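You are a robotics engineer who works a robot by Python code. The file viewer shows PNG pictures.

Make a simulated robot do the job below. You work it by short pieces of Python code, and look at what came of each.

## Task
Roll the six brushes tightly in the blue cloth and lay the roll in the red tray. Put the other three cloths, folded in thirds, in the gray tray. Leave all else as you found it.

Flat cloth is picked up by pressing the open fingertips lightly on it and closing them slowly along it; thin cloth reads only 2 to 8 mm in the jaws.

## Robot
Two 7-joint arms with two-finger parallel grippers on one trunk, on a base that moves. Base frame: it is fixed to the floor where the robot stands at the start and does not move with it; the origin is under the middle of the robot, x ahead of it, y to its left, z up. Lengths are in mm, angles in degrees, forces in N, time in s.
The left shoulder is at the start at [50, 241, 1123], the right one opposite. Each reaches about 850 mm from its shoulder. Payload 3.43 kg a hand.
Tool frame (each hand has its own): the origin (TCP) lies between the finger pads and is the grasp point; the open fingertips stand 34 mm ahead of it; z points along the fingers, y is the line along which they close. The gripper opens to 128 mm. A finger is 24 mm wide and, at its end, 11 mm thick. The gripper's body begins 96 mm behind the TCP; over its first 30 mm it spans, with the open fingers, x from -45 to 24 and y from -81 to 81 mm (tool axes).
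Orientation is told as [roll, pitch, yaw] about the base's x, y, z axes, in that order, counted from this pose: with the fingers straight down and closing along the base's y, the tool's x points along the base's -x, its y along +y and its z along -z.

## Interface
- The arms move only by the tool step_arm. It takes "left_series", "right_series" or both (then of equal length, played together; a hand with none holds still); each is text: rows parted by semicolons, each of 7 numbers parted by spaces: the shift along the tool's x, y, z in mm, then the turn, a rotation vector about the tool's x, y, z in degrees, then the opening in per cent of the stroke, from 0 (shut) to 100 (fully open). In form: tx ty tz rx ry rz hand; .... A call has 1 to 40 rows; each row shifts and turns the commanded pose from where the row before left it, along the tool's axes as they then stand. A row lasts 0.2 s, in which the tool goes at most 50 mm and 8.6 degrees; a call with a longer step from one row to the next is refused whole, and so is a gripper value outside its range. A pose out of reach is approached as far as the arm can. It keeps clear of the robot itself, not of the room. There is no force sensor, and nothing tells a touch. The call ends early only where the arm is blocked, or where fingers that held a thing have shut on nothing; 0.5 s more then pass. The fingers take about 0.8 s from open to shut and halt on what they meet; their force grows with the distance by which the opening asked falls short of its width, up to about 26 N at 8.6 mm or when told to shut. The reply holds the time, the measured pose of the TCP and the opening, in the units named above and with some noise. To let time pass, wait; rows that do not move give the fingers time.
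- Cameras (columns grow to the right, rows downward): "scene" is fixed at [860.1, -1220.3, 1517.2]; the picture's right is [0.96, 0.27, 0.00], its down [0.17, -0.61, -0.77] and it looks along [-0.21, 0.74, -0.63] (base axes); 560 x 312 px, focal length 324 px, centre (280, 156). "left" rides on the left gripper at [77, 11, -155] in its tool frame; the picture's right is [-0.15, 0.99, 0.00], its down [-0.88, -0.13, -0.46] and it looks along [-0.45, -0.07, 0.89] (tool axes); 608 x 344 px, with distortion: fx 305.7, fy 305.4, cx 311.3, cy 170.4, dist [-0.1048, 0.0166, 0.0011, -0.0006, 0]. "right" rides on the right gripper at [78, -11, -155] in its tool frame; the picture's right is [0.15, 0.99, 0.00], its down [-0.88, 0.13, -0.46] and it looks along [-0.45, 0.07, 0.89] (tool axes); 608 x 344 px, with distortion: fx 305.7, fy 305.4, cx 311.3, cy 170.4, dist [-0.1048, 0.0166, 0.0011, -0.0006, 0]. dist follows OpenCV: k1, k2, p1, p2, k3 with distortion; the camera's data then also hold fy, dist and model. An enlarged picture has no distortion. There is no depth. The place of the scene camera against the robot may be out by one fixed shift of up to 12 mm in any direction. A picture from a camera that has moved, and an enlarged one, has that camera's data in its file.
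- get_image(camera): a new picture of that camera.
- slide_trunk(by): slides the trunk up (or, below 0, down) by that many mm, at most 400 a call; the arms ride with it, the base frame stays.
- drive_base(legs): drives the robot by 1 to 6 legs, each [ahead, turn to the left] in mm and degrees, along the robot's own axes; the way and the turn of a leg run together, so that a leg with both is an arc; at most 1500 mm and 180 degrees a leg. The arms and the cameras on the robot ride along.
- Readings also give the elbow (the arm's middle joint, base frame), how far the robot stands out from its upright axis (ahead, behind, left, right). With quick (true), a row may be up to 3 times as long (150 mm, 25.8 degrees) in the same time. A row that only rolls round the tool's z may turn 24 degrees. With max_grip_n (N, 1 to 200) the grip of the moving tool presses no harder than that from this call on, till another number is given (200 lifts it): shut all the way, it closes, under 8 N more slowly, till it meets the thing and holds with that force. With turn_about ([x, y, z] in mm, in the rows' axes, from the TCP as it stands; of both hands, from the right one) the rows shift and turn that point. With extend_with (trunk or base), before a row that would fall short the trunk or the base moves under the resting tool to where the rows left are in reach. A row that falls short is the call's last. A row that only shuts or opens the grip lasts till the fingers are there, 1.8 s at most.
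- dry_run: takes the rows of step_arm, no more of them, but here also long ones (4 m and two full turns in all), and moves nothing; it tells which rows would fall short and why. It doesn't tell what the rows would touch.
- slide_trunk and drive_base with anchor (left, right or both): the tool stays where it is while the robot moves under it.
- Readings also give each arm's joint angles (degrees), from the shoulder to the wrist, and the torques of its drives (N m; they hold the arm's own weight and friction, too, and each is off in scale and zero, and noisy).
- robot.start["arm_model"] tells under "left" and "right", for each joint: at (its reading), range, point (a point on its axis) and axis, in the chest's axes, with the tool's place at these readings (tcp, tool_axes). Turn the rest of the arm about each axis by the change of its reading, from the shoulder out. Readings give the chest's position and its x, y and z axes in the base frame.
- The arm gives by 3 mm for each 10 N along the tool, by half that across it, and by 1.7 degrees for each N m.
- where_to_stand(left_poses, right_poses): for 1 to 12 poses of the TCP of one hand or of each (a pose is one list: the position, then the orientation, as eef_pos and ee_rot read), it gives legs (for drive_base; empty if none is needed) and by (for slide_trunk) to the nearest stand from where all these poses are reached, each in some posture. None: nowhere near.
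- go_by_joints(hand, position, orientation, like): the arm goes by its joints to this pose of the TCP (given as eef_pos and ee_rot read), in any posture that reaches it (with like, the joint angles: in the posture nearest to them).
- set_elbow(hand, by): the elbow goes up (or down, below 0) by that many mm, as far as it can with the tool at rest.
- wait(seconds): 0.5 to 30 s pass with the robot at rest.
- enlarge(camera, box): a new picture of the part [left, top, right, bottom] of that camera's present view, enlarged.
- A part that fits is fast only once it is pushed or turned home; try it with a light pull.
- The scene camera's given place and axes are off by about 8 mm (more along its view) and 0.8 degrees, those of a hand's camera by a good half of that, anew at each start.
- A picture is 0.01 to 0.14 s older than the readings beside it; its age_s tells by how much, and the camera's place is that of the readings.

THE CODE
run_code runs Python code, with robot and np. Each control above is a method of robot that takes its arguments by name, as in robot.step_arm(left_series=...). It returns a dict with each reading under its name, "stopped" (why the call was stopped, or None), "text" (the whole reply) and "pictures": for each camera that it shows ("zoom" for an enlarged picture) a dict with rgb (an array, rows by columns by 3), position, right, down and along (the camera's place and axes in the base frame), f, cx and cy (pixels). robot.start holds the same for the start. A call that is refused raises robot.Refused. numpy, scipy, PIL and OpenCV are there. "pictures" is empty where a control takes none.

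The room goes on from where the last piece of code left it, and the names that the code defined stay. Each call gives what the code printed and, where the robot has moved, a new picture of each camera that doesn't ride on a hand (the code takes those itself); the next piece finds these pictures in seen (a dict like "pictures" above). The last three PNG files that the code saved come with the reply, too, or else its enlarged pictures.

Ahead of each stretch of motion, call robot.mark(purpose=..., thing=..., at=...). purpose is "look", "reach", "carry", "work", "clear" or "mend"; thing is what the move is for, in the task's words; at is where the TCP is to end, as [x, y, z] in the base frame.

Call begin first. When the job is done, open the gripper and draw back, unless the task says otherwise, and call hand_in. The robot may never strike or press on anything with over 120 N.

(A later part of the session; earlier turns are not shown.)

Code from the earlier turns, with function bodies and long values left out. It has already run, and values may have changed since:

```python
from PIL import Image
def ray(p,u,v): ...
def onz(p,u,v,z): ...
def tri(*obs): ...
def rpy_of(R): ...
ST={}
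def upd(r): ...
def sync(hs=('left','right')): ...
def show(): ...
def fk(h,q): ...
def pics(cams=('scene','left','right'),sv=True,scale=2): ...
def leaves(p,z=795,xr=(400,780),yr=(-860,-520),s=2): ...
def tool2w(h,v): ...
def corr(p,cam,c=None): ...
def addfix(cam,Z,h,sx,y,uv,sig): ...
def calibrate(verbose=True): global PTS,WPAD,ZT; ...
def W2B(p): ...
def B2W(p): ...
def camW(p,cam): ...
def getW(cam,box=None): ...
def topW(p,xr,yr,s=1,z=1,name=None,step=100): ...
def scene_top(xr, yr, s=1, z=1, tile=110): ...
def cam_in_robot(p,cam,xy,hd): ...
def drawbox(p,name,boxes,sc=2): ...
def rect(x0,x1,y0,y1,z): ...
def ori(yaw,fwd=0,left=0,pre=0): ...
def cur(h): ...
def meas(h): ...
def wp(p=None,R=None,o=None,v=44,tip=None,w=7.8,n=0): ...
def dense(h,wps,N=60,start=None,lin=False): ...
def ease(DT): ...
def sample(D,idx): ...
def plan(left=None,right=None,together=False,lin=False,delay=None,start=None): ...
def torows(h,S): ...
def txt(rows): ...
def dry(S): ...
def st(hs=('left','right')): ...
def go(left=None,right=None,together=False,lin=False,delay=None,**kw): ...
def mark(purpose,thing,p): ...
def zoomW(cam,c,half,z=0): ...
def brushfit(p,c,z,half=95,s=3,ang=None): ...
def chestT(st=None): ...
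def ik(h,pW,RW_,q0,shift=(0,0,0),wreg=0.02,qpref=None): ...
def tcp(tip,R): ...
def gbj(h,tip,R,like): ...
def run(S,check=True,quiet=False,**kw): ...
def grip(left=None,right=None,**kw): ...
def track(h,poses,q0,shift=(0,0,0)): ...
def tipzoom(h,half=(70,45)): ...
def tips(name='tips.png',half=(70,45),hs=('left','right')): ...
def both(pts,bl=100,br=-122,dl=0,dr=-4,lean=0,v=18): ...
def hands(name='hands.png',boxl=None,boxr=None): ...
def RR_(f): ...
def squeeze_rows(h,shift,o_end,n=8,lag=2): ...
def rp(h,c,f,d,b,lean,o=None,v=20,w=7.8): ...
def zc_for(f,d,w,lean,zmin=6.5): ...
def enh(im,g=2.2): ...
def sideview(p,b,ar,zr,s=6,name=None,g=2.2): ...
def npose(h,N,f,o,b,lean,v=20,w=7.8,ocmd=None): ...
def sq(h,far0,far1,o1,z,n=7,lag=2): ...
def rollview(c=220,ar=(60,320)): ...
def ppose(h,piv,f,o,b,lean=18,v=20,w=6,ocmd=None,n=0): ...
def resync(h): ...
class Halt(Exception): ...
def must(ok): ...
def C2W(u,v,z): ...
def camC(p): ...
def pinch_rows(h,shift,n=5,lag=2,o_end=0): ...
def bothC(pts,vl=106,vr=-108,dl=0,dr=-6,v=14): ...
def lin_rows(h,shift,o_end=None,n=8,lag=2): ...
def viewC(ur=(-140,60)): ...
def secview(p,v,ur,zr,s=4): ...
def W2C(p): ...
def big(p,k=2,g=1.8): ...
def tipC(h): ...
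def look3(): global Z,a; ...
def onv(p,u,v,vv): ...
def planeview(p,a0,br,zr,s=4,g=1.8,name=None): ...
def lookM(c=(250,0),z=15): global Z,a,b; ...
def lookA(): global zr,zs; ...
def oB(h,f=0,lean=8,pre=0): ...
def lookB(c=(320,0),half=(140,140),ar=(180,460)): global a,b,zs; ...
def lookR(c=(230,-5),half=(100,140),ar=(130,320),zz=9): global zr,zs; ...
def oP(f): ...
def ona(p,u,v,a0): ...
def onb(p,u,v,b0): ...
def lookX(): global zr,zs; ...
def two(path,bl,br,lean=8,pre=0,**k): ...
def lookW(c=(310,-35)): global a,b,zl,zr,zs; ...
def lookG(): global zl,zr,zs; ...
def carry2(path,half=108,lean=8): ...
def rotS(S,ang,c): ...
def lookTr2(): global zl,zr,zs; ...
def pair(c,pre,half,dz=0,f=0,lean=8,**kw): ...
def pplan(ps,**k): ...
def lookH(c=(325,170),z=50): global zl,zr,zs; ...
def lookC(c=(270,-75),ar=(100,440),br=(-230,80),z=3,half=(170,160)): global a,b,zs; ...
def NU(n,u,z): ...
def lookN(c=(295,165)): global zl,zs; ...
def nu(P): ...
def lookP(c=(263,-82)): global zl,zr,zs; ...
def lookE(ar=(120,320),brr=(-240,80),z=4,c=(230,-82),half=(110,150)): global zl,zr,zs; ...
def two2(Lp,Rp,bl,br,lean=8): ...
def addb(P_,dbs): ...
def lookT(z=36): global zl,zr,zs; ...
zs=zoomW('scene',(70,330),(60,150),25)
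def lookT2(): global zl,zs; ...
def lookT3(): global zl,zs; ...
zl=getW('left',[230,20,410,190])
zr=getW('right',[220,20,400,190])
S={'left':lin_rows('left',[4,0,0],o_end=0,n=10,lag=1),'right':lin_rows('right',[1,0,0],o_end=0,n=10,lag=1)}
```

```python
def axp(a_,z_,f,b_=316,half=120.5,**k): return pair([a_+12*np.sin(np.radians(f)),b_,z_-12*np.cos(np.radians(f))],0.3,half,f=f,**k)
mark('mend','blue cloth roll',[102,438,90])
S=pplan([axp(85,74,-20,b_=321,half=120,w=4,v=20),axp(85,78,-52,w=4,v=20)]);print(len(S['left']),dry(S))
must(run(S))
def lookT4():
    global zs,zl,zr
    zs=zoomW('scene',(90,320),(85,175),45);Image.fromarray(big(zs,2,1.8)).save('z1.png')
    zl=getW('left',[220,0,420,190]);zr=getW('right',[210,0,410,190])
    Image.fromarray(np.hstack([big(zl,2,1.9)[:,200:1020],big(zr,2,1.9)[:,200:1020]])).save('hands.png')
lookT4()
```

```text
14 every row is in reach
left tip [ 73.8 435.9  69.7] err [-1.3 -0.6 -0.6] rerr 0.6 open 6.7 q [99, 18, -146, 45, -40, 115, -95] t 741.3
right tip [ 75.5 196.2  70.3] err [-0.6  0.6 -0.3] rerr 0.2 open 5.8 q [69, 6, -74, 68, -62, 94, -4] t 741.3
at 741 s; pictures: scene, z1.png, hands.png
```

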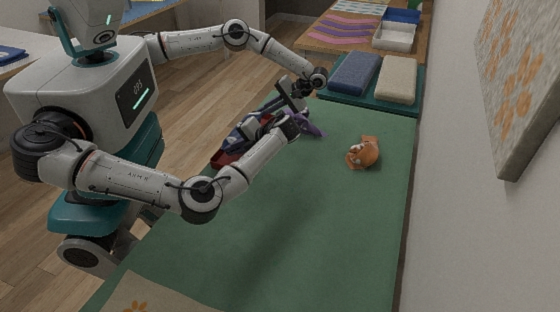

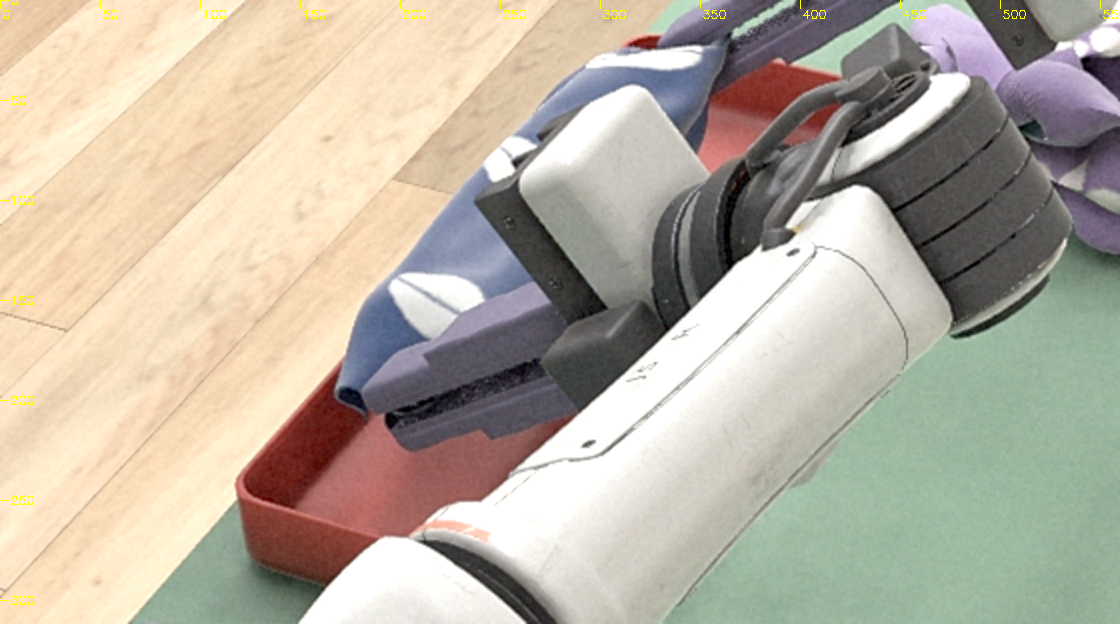

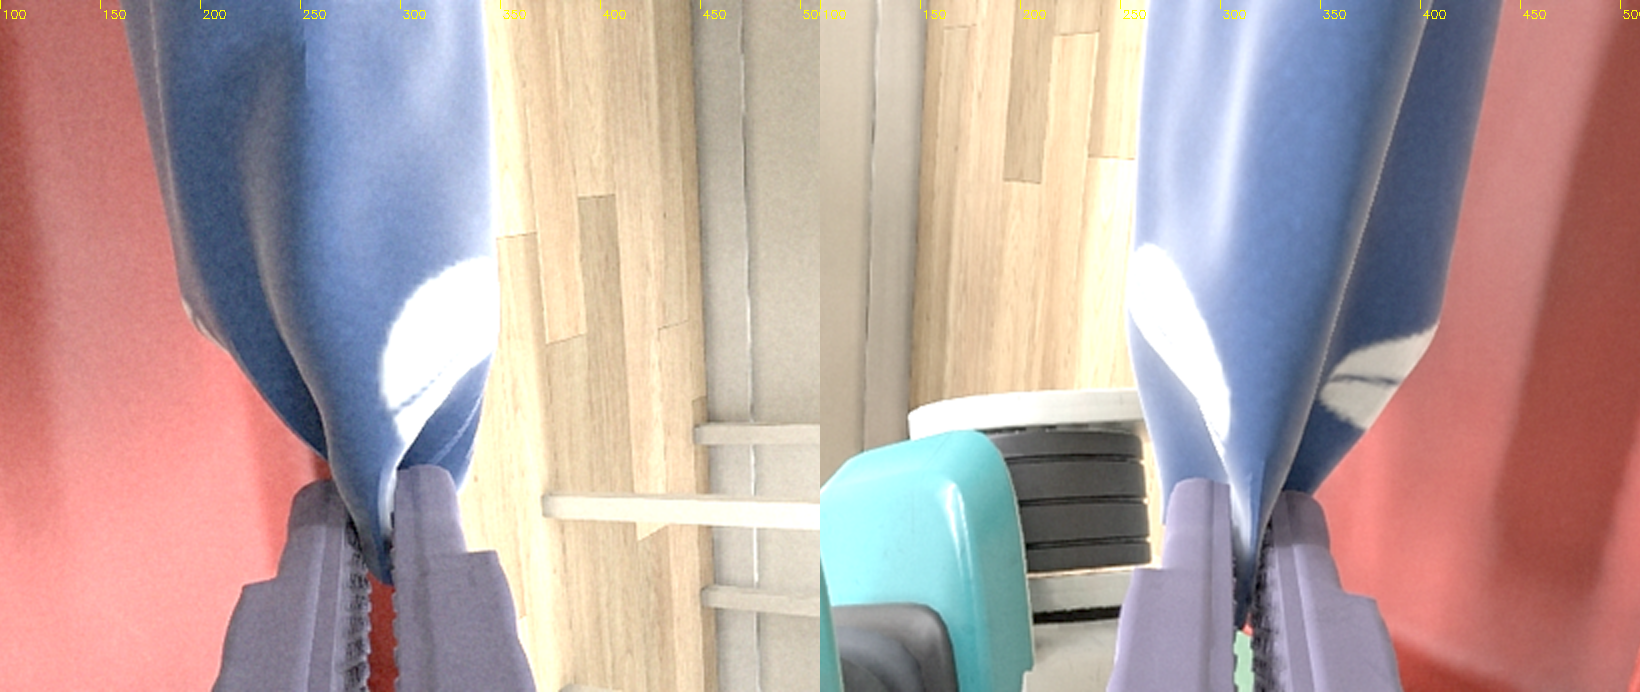

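```python
def line(p,u,v):
    o,d=ray(p,u,v);return [np.round((o+d*(z-o[2])/d[2])[[0,1]],0).tolist() for z in (40,55,70,85,100)]
print('scene near-top silhouette',line(zs,232,88),line(zs,180,150));print('tail corner',line(zs,169,196), onb(zs,169,196,205), onb(zs,182,206,200))
for nm,p,u,v in(('L top',zl,343,20),('L bot',zl,166,20),('R top',zr,263,20),('R bot',zr,437,20)): print(nm,line(p,u,v))
print('left near leaf tip', tri((zl,296,205),(zs,351,52)), 'right', tri((zr,304,212),(zs,241,150)),tri((zr,260,124),(zs,200,138)))
print(B2W(ST['right_elbow']),B2W(ST['left_elbow']))
print('tray corner',onz(zs,120,243,36))
```

```text
scene near-top silhouette [[9.0, 364.0], [21.0, 345.0], [32.0, 326.0], [43.0, 307.0], [54.0, 288.0]] [[12.0, 275.0], [23.0, 257.0], [34.0, 240.0], [46.0, 223.0], [57.0, 206.0]]
tail corner [[32.0, 222.0], [43.0, 206.0], [54.0, 190.0], [64.0, 174.0], [75.0, 158.0]] [ 43.6940077  205.          56.07111554] [ 56.89426277 200.          54.70266246]
L top [[-24.0, 341.0], [-2.0, 345.0], [21.0, 350.0], [44.0, 354.0], [67.0, 359.0]]
L bot [[87.0, 346.0], [99.0, 350.0], [112.0, 354.0], [125.0, 358.0], [137.0, 362.0]]
R top [[-18.0, 295.0], [4.0, 291.0], [26.0, 287.0], [48.0, 282.0], [70.0, 278.0]]
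R bot [[89.0, 291.0], [102.0, 287.0], [114.0, 283.0], [126.0, 279.0], [139.0, 275.0]]
left near leaf tip (array([ 89.8, 409.7,  77.7]), [9.7, 9.7]) right (array([ 96.2, 223.7,  97.1]), [2.1, 2.1]) (array([ 48. , 247.1,  80.8]), [0.5, 0.5])
[ 203.94690343 -129.84954997  220.        ] [ 14.86989993 416.47900205 359.        ]
tray corner [ 23.96746158 166.10115448  36.        ]
at 741 s; pictures: none, as the robot has not moved
```

```python
mark('mend','blue cloth roll',[82,434,50])
S=pplan([axp(81,57,-52,v=8),axp(70,46,-51,v=6),axp(66,40,-50,half=119.5,v=4),axp(66,35,-50,half=116,v=4)]);print(dry(S))
must(run(S));lookT4()
```

```text
every row is in reach
left tip [ 55.6 431.7  27.5] err [-0.5 -0.2  0.2] rerr 0.1 open 6.7 q [95, 24, -136, 52, -50, 110, -89] t 743.8
right tip [ 57.1 200.7  27.1] err [-0.3  0.6 -0.3] rerr 0.3 open 5.8 q [65, 5, -76, 70, -66, 90, -5] t 743.8
at 744 s; pictures: scene, z1.png, hands.png
```

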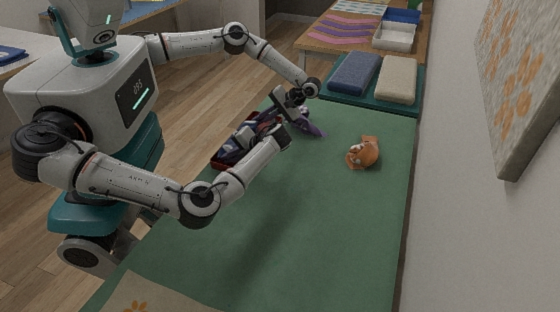

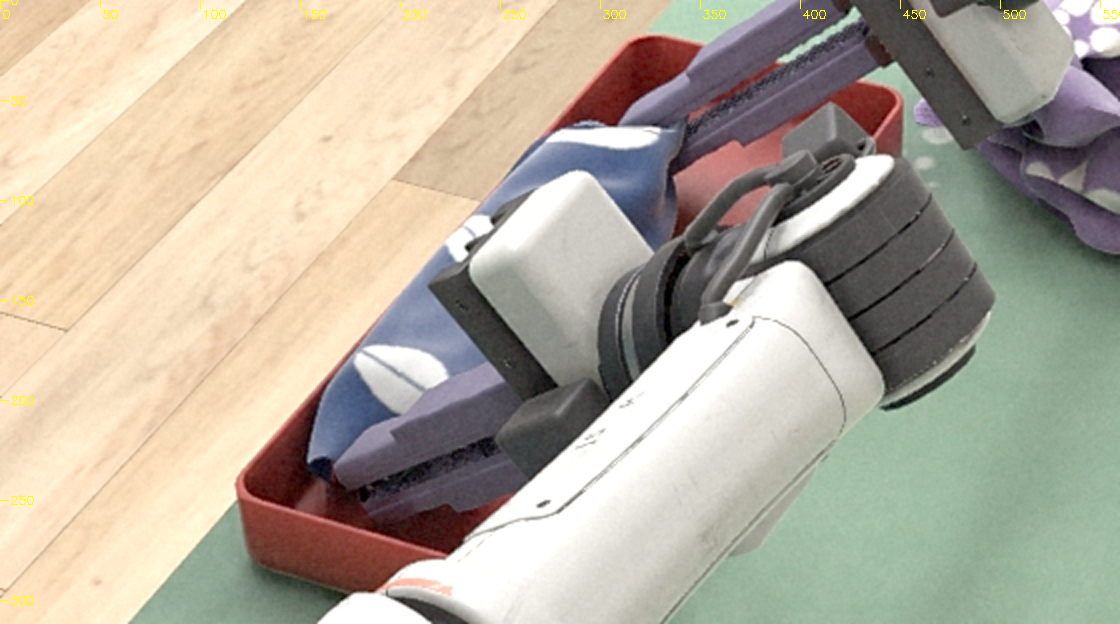

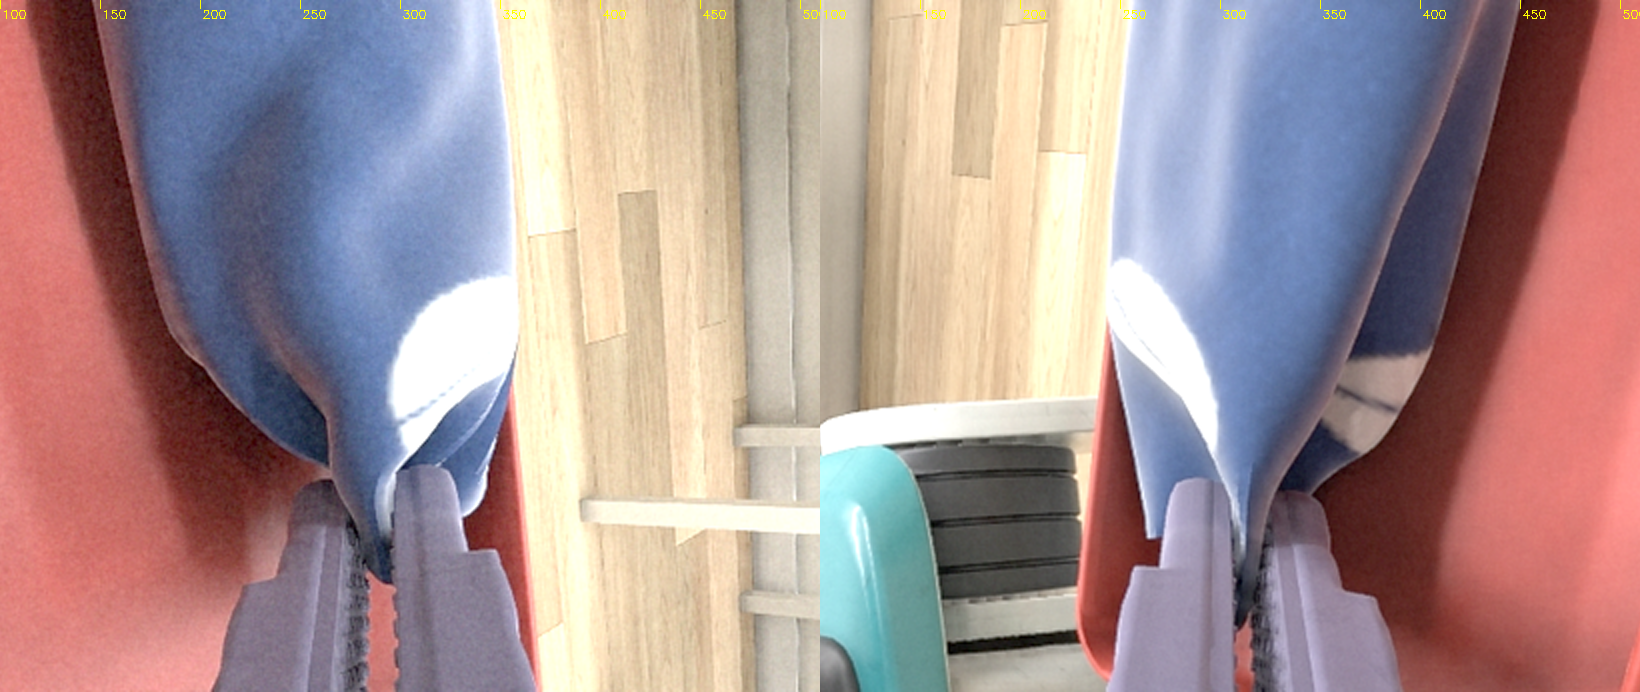

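```python
mark('clear','blue cloth roll',[110,460,135])
must(grip(left=17,right=17,max_grip_n=200,quiet=True))
S=pplan([axp(72,41,-50,half=127,v=6),axp(84,60,-46,half=131,v=14),axp(92,95,-24,b_=322,half=132,v=34),axp(88,112,-4,b_=325,half=132,v=30)]);print(dry(S))
must(run(S));lookT(z=25)
```

```text
every row is in reach
left tip [ 86.3 456.5  99.8] err [-0.3 -0.5 -0.2] rerr 0.2 open 16.8 q [120, 62, -122, 98, -69, 85, -78] t 747.6
right tip [ 87.4 193.   99.6] err [-0.4 -0.1 -0.4] rerr 0.1 open 16.8 q [89, 5, -82, 102, -89, 89, 26] t 747.6
at 748 s; pictures: scene, z1.png, hands.png, top.png
```

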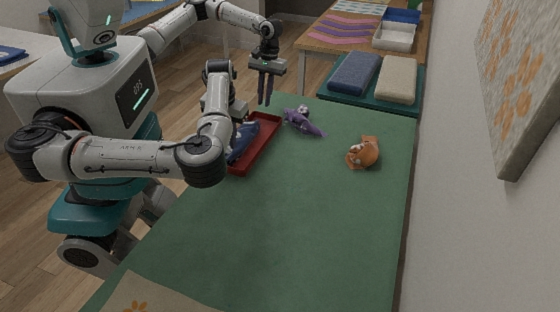

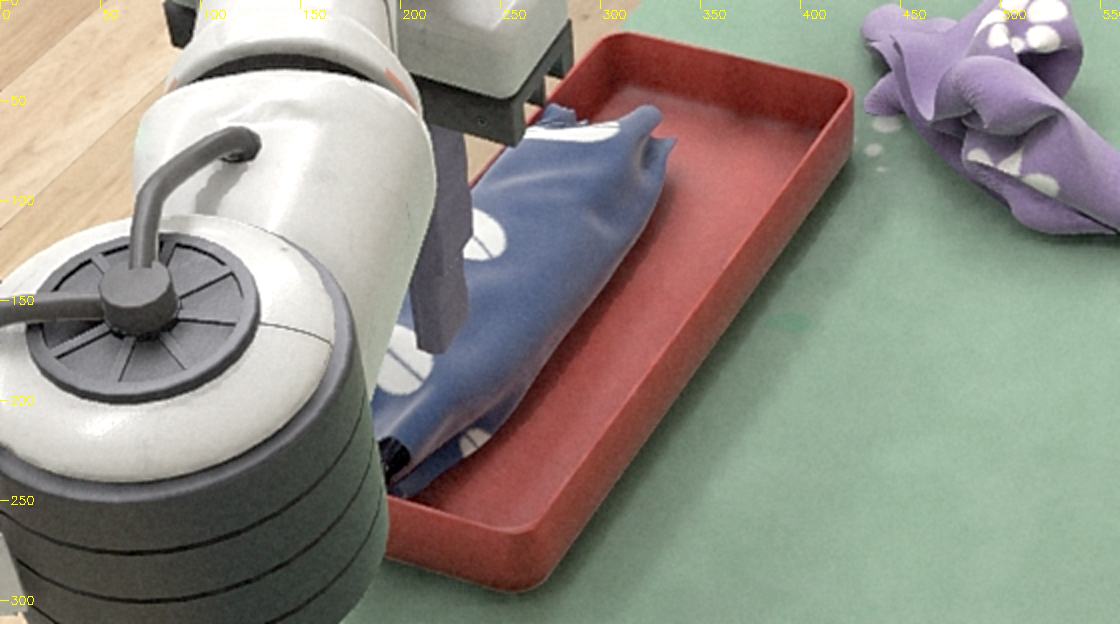

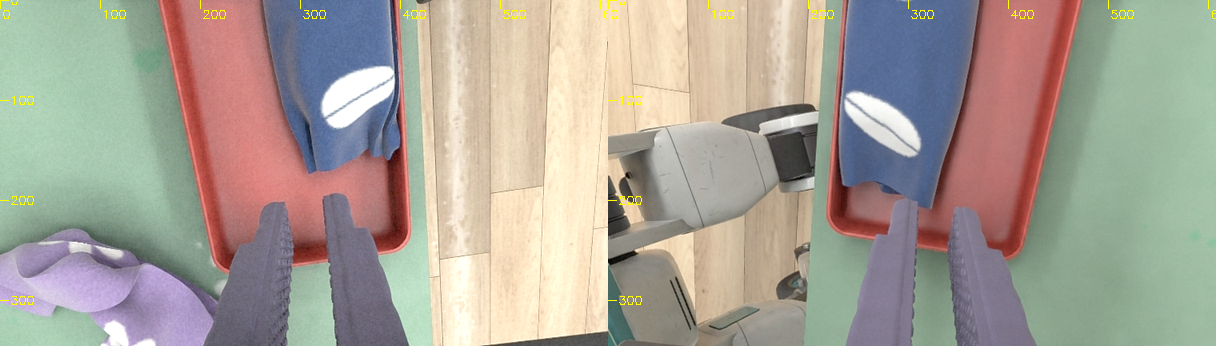

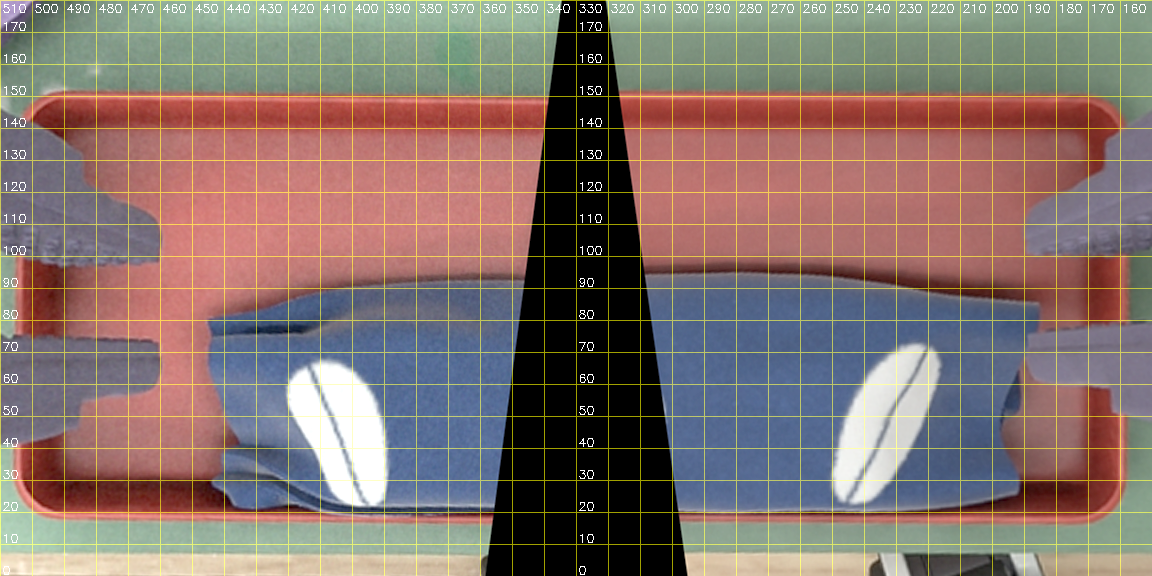

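```python
mark('reach','blue cloth roll',[60,318,80])
S=plan(left=[wp(tip=[68,370,94],R=oB('left',f=0,lean=3),o=80),wp(tip=[60,318,58],R=oB('left',f=0,lean=0),o=90,v=26)],right=[wp(tip=[140,80,125],R=oB('right',pre=8)),wp(tip=[260,-170,150],R=oB('right',pre=18))],delay={'left':3})
print(dry(S));must(run(S))
lookT2()
```

```text
every row is in reach
left tip [ 59.4 317.2  57.8] err [-0.7 -0.8 -0.2] rerr 0.1 open 89.9 q [118, 53, -122, 127, -82, 73, -41] t 750.3
right tip [ 259.1 -170.2  150.1] err [-0.8 -0.3  0. ] rerr 0.3 open 16.8 q [85, 73, -67, 116, -77, 101, -43] t 750.3
at 750 s; pictures: scene, z1.png, z2.png, top.png
```

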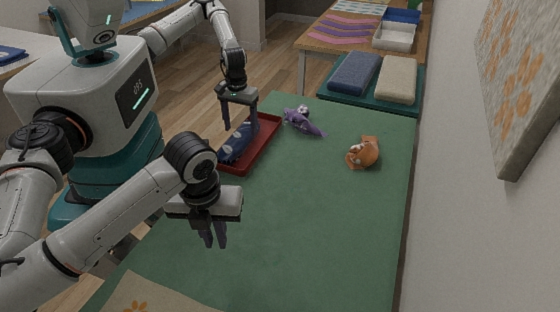

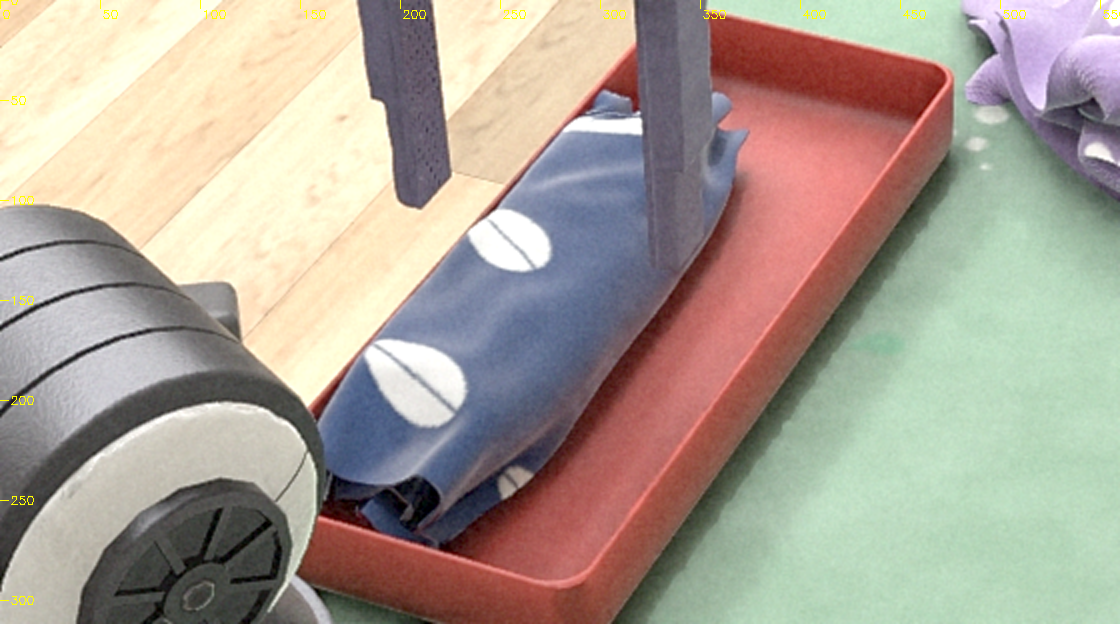

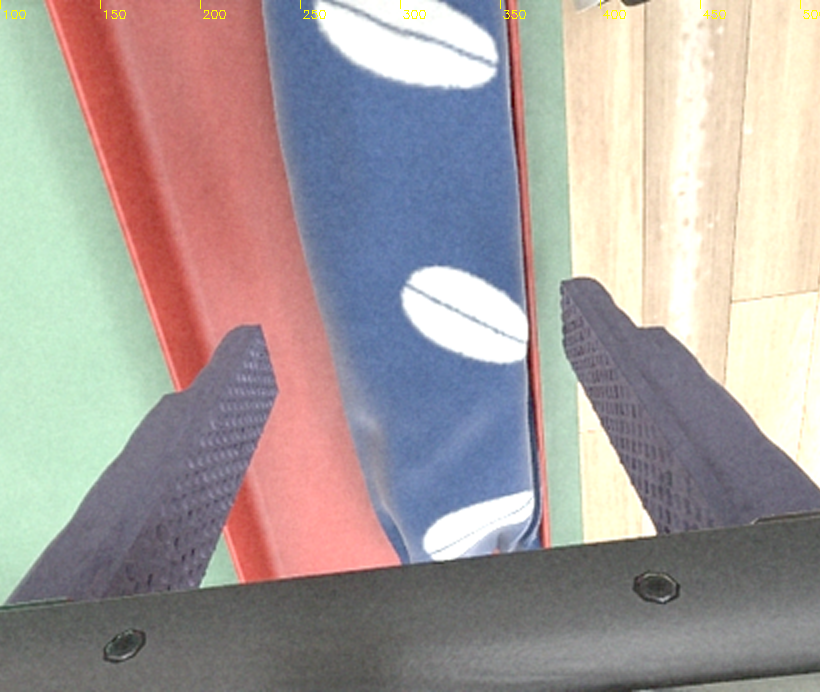

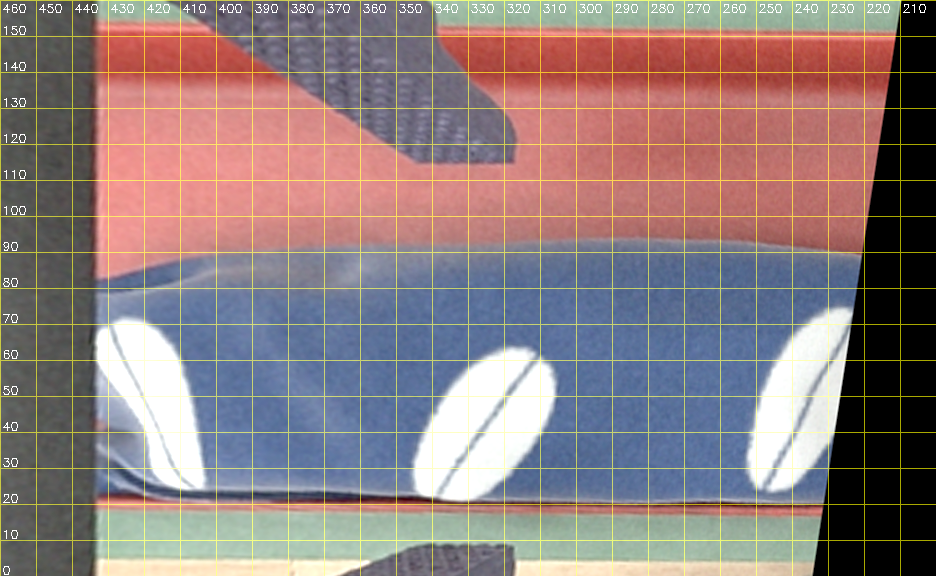

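```python
mark('work','blue cloth roll',[50,318,45])
must(go(left=[wp(tip=[60.5,318,11],v=16)],quiet=True))
must(run({'left':lin_rows('left',[-10.5,0,0],o_end=63,n=7,lag=1)},check=False,max_grip_n=8))
lookT2()
```

```text
left tip [ 49.6 317.8  10.9] err [-0.6 -0.2 -0.1] rerr 0.3 open 65.3 q [112, 53, -125, 129, -91, 68, -38] t 753.5
at 754 s; pictures: scene, z1.png, z2.png, top.png
```

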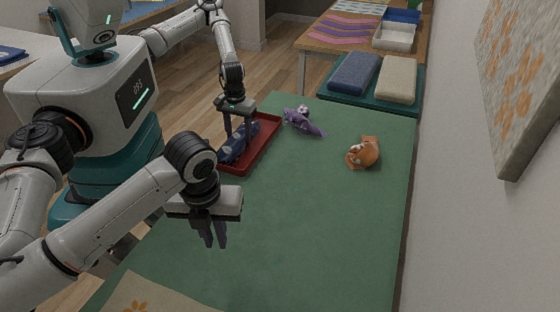

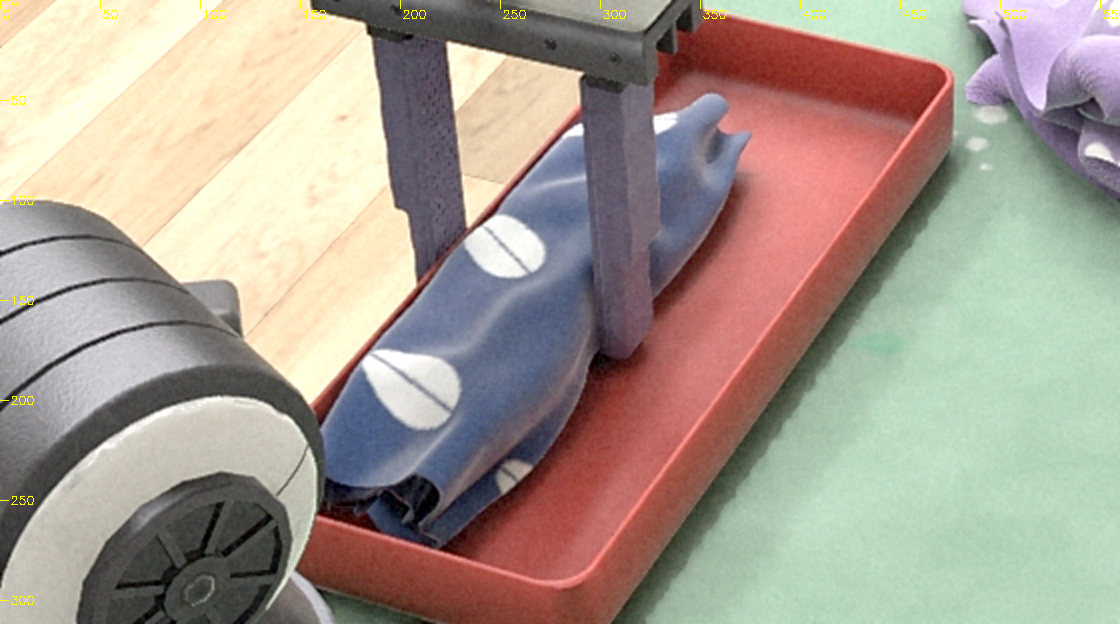

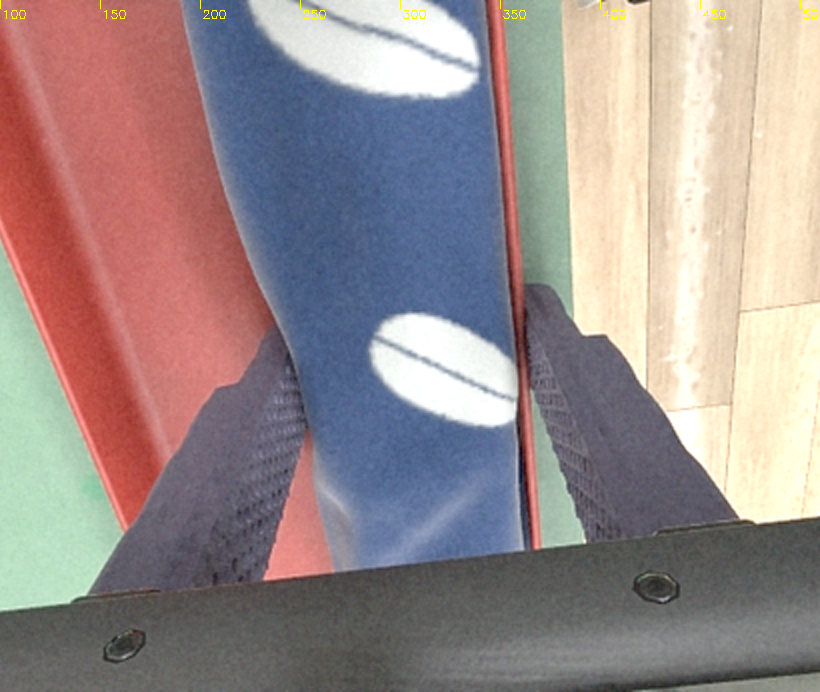

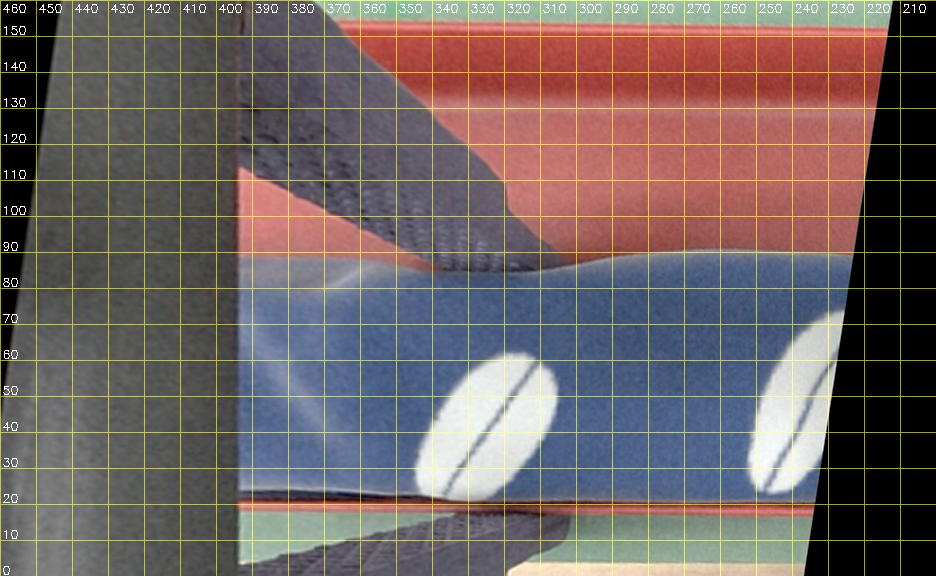

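```python
must(run({'left':lin_rows('left',[-5,0,0],o_end=53,n=4,lag=1)},check=False,max_grip_n=8))
lookT2()
```

```text
left tip [ 44.9 317.6  11.1] err [-0.1 -0.3  0.1] rerr 0.3 open 53.0 q [112, 54, -125, 129, -91, 69, -38] t 758.9
at 759 s; pictures: scene, z1.png, z2.png, top.png
```

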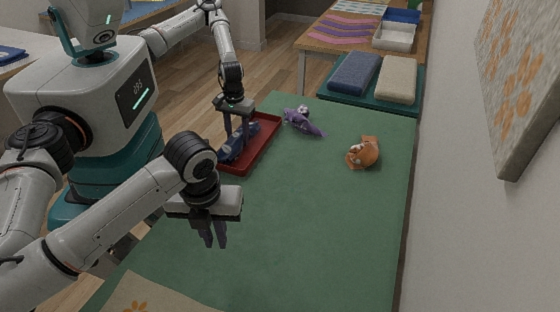

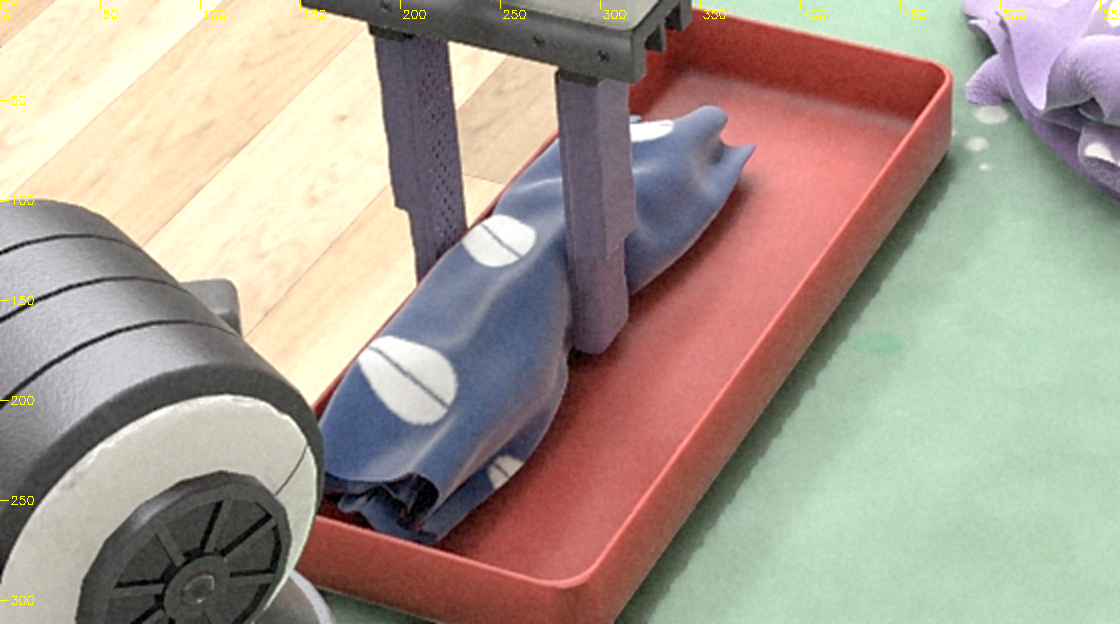

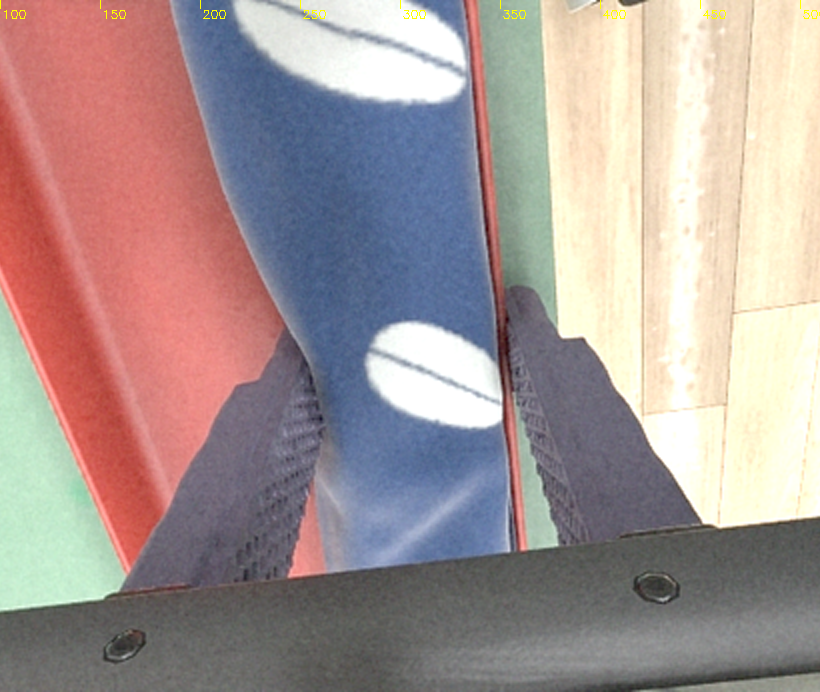

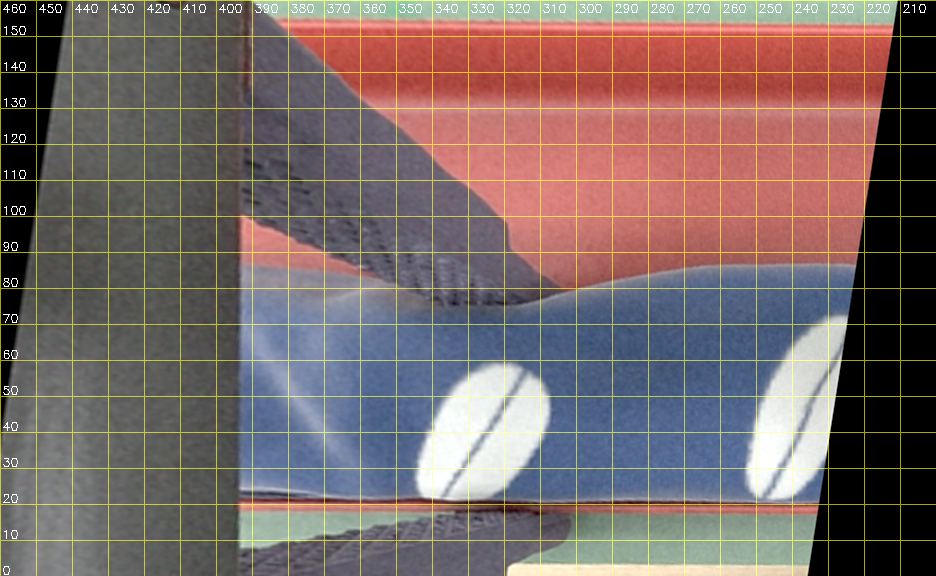

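```python
must(run({'left':lin_rows('left',[12,0,0],o_end=84,n=5,lag=0)},check=False,max_grip_n=200))
lookT2()
zs2=zoomW('scene',(58,205),(45,40),25);Image.fromarray(big(zs2,2,2.6)).save('z2.png')
```

```text
left tip [ 57.4 317.4  11.5] err [ 0.5 -0.6  0.5] rerr 0.1 open 84.3 q [111, 52, -124, 127, -89, 68, -39] t 760.6
at 761 s; pictures: scene, z1.png, top.png, z2.png
```

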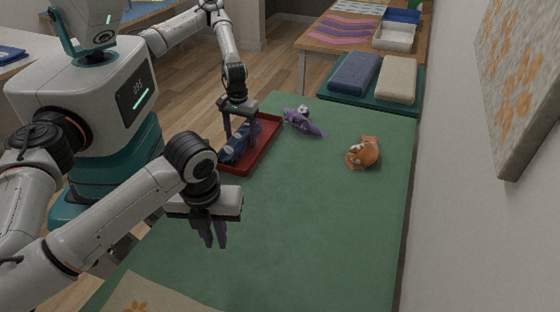

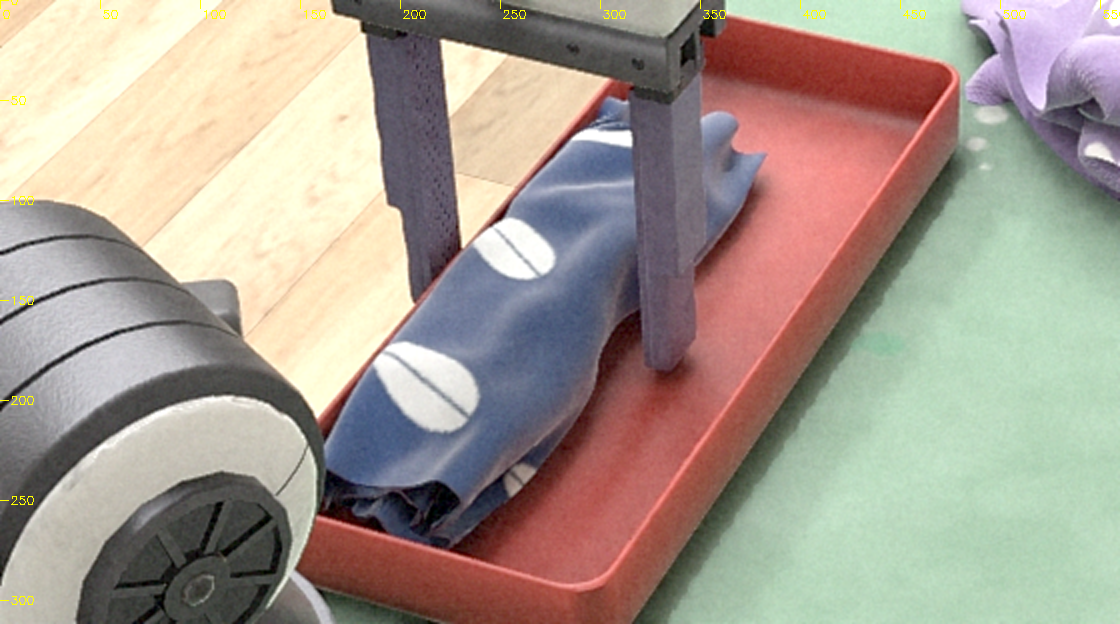

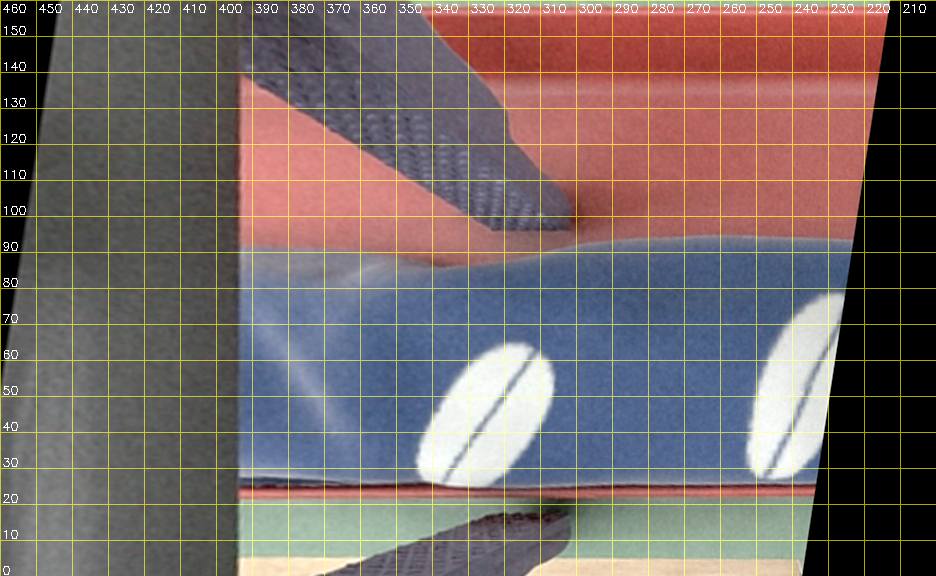

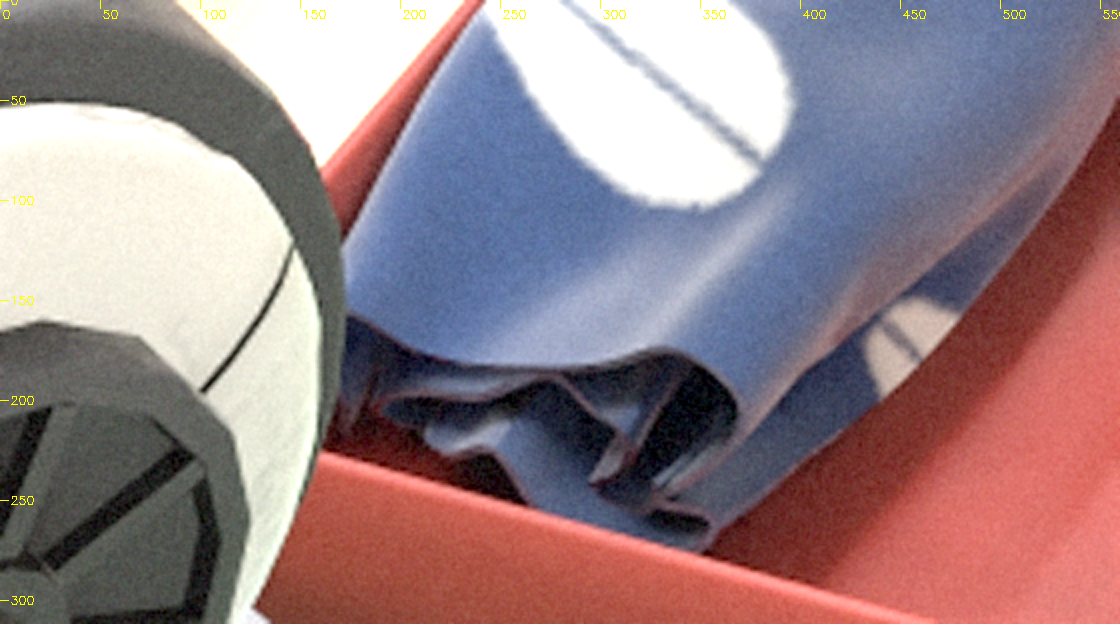

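```python
mark('clear','blue cloth roll',[150,470,220])
S=plan(left=[wp(tip=[56,320,62],v=20),wp(tip=[85,370,125],R=ori(80),o=60),wp(tip=[190,520,185],R=ori(60),o=40)])
print(dry(S));must(run(S))
zp=zoomW('scene',(225,560),(130,120),20);Image.fromarray(big(zp,2,1.7)).save('z1.png')
zo=zoomW('scene',(480,450),(80,140),20);Image.fromarray(big(zo,2,1.5)).save('z2.png')
a=getW('left');Image.fromarray(big(a,2,1.5)).save('z3.png')
```

```text
every row is in reach
left tip [188.9 519.4 185.4] err [-1.  -0.6  0.4] rerr 0.1 open 40.3 q [117, 45, -113, 68, -71, 94, -120] t 763.1
at 763 s; pictures: scene, z1.png, z2.png, z3.png
```

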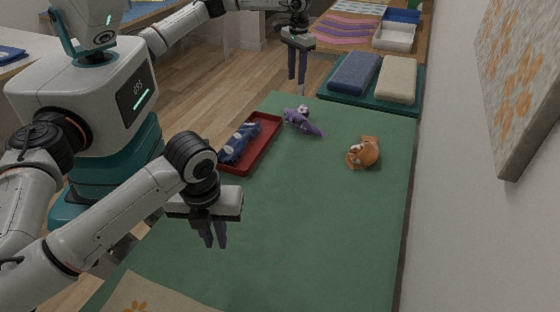

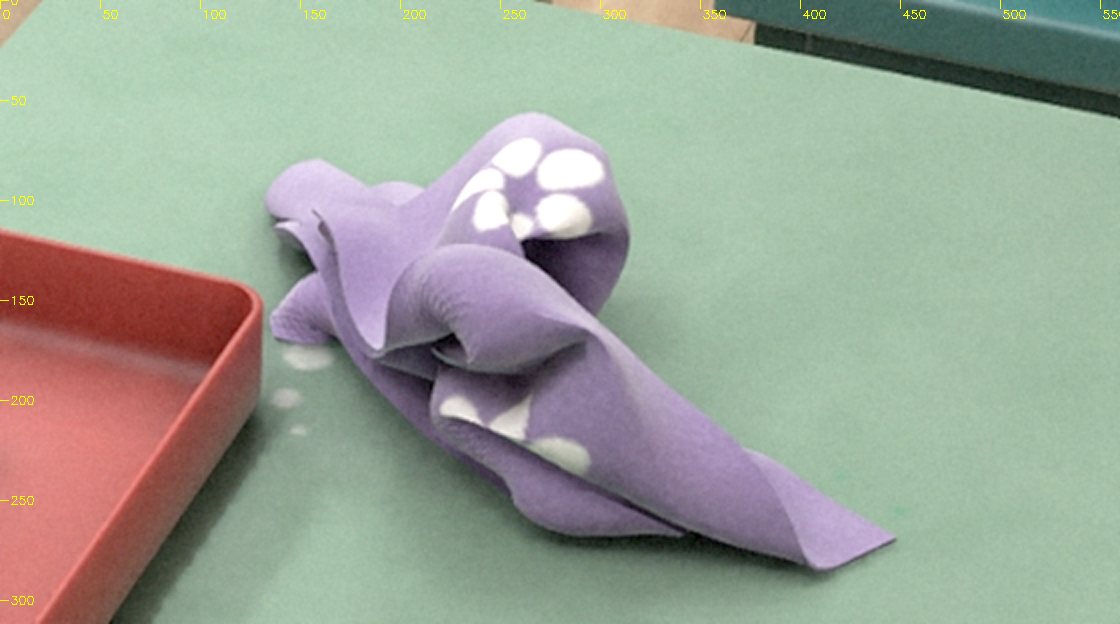

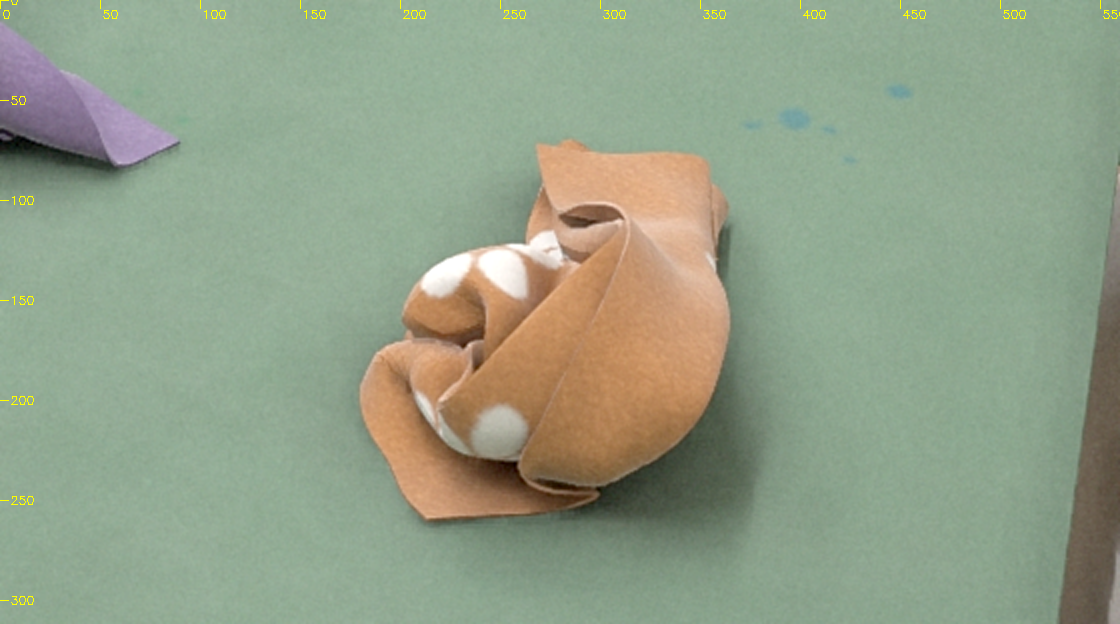

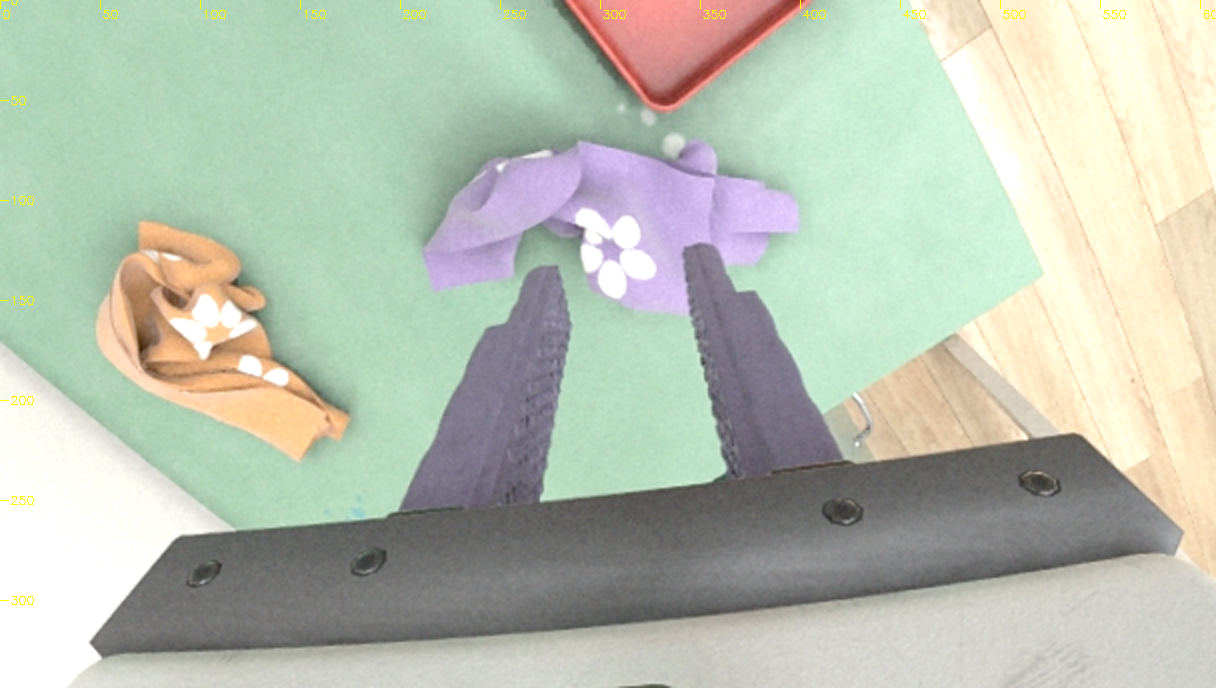

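```python
hp=getW('left',[200,50,410,170]);Image.fromarray(big(hp,2,1.35)).save('z2.png')
ho=getW('left',[10,100,230,240]);Image.fromarray(big(ho,2,1.25)).save('z3.png')
Image.fromarray(enh(np.hstack([topW(hp,(90,360),(440,690),2.4,12,step=20),topW(ho,(330,600),(310,600),2.4,12,step=20)]),1.3)).save('top.png')
```

```text
at 763 s; pictures: z2.png, z3.png, top.png
```

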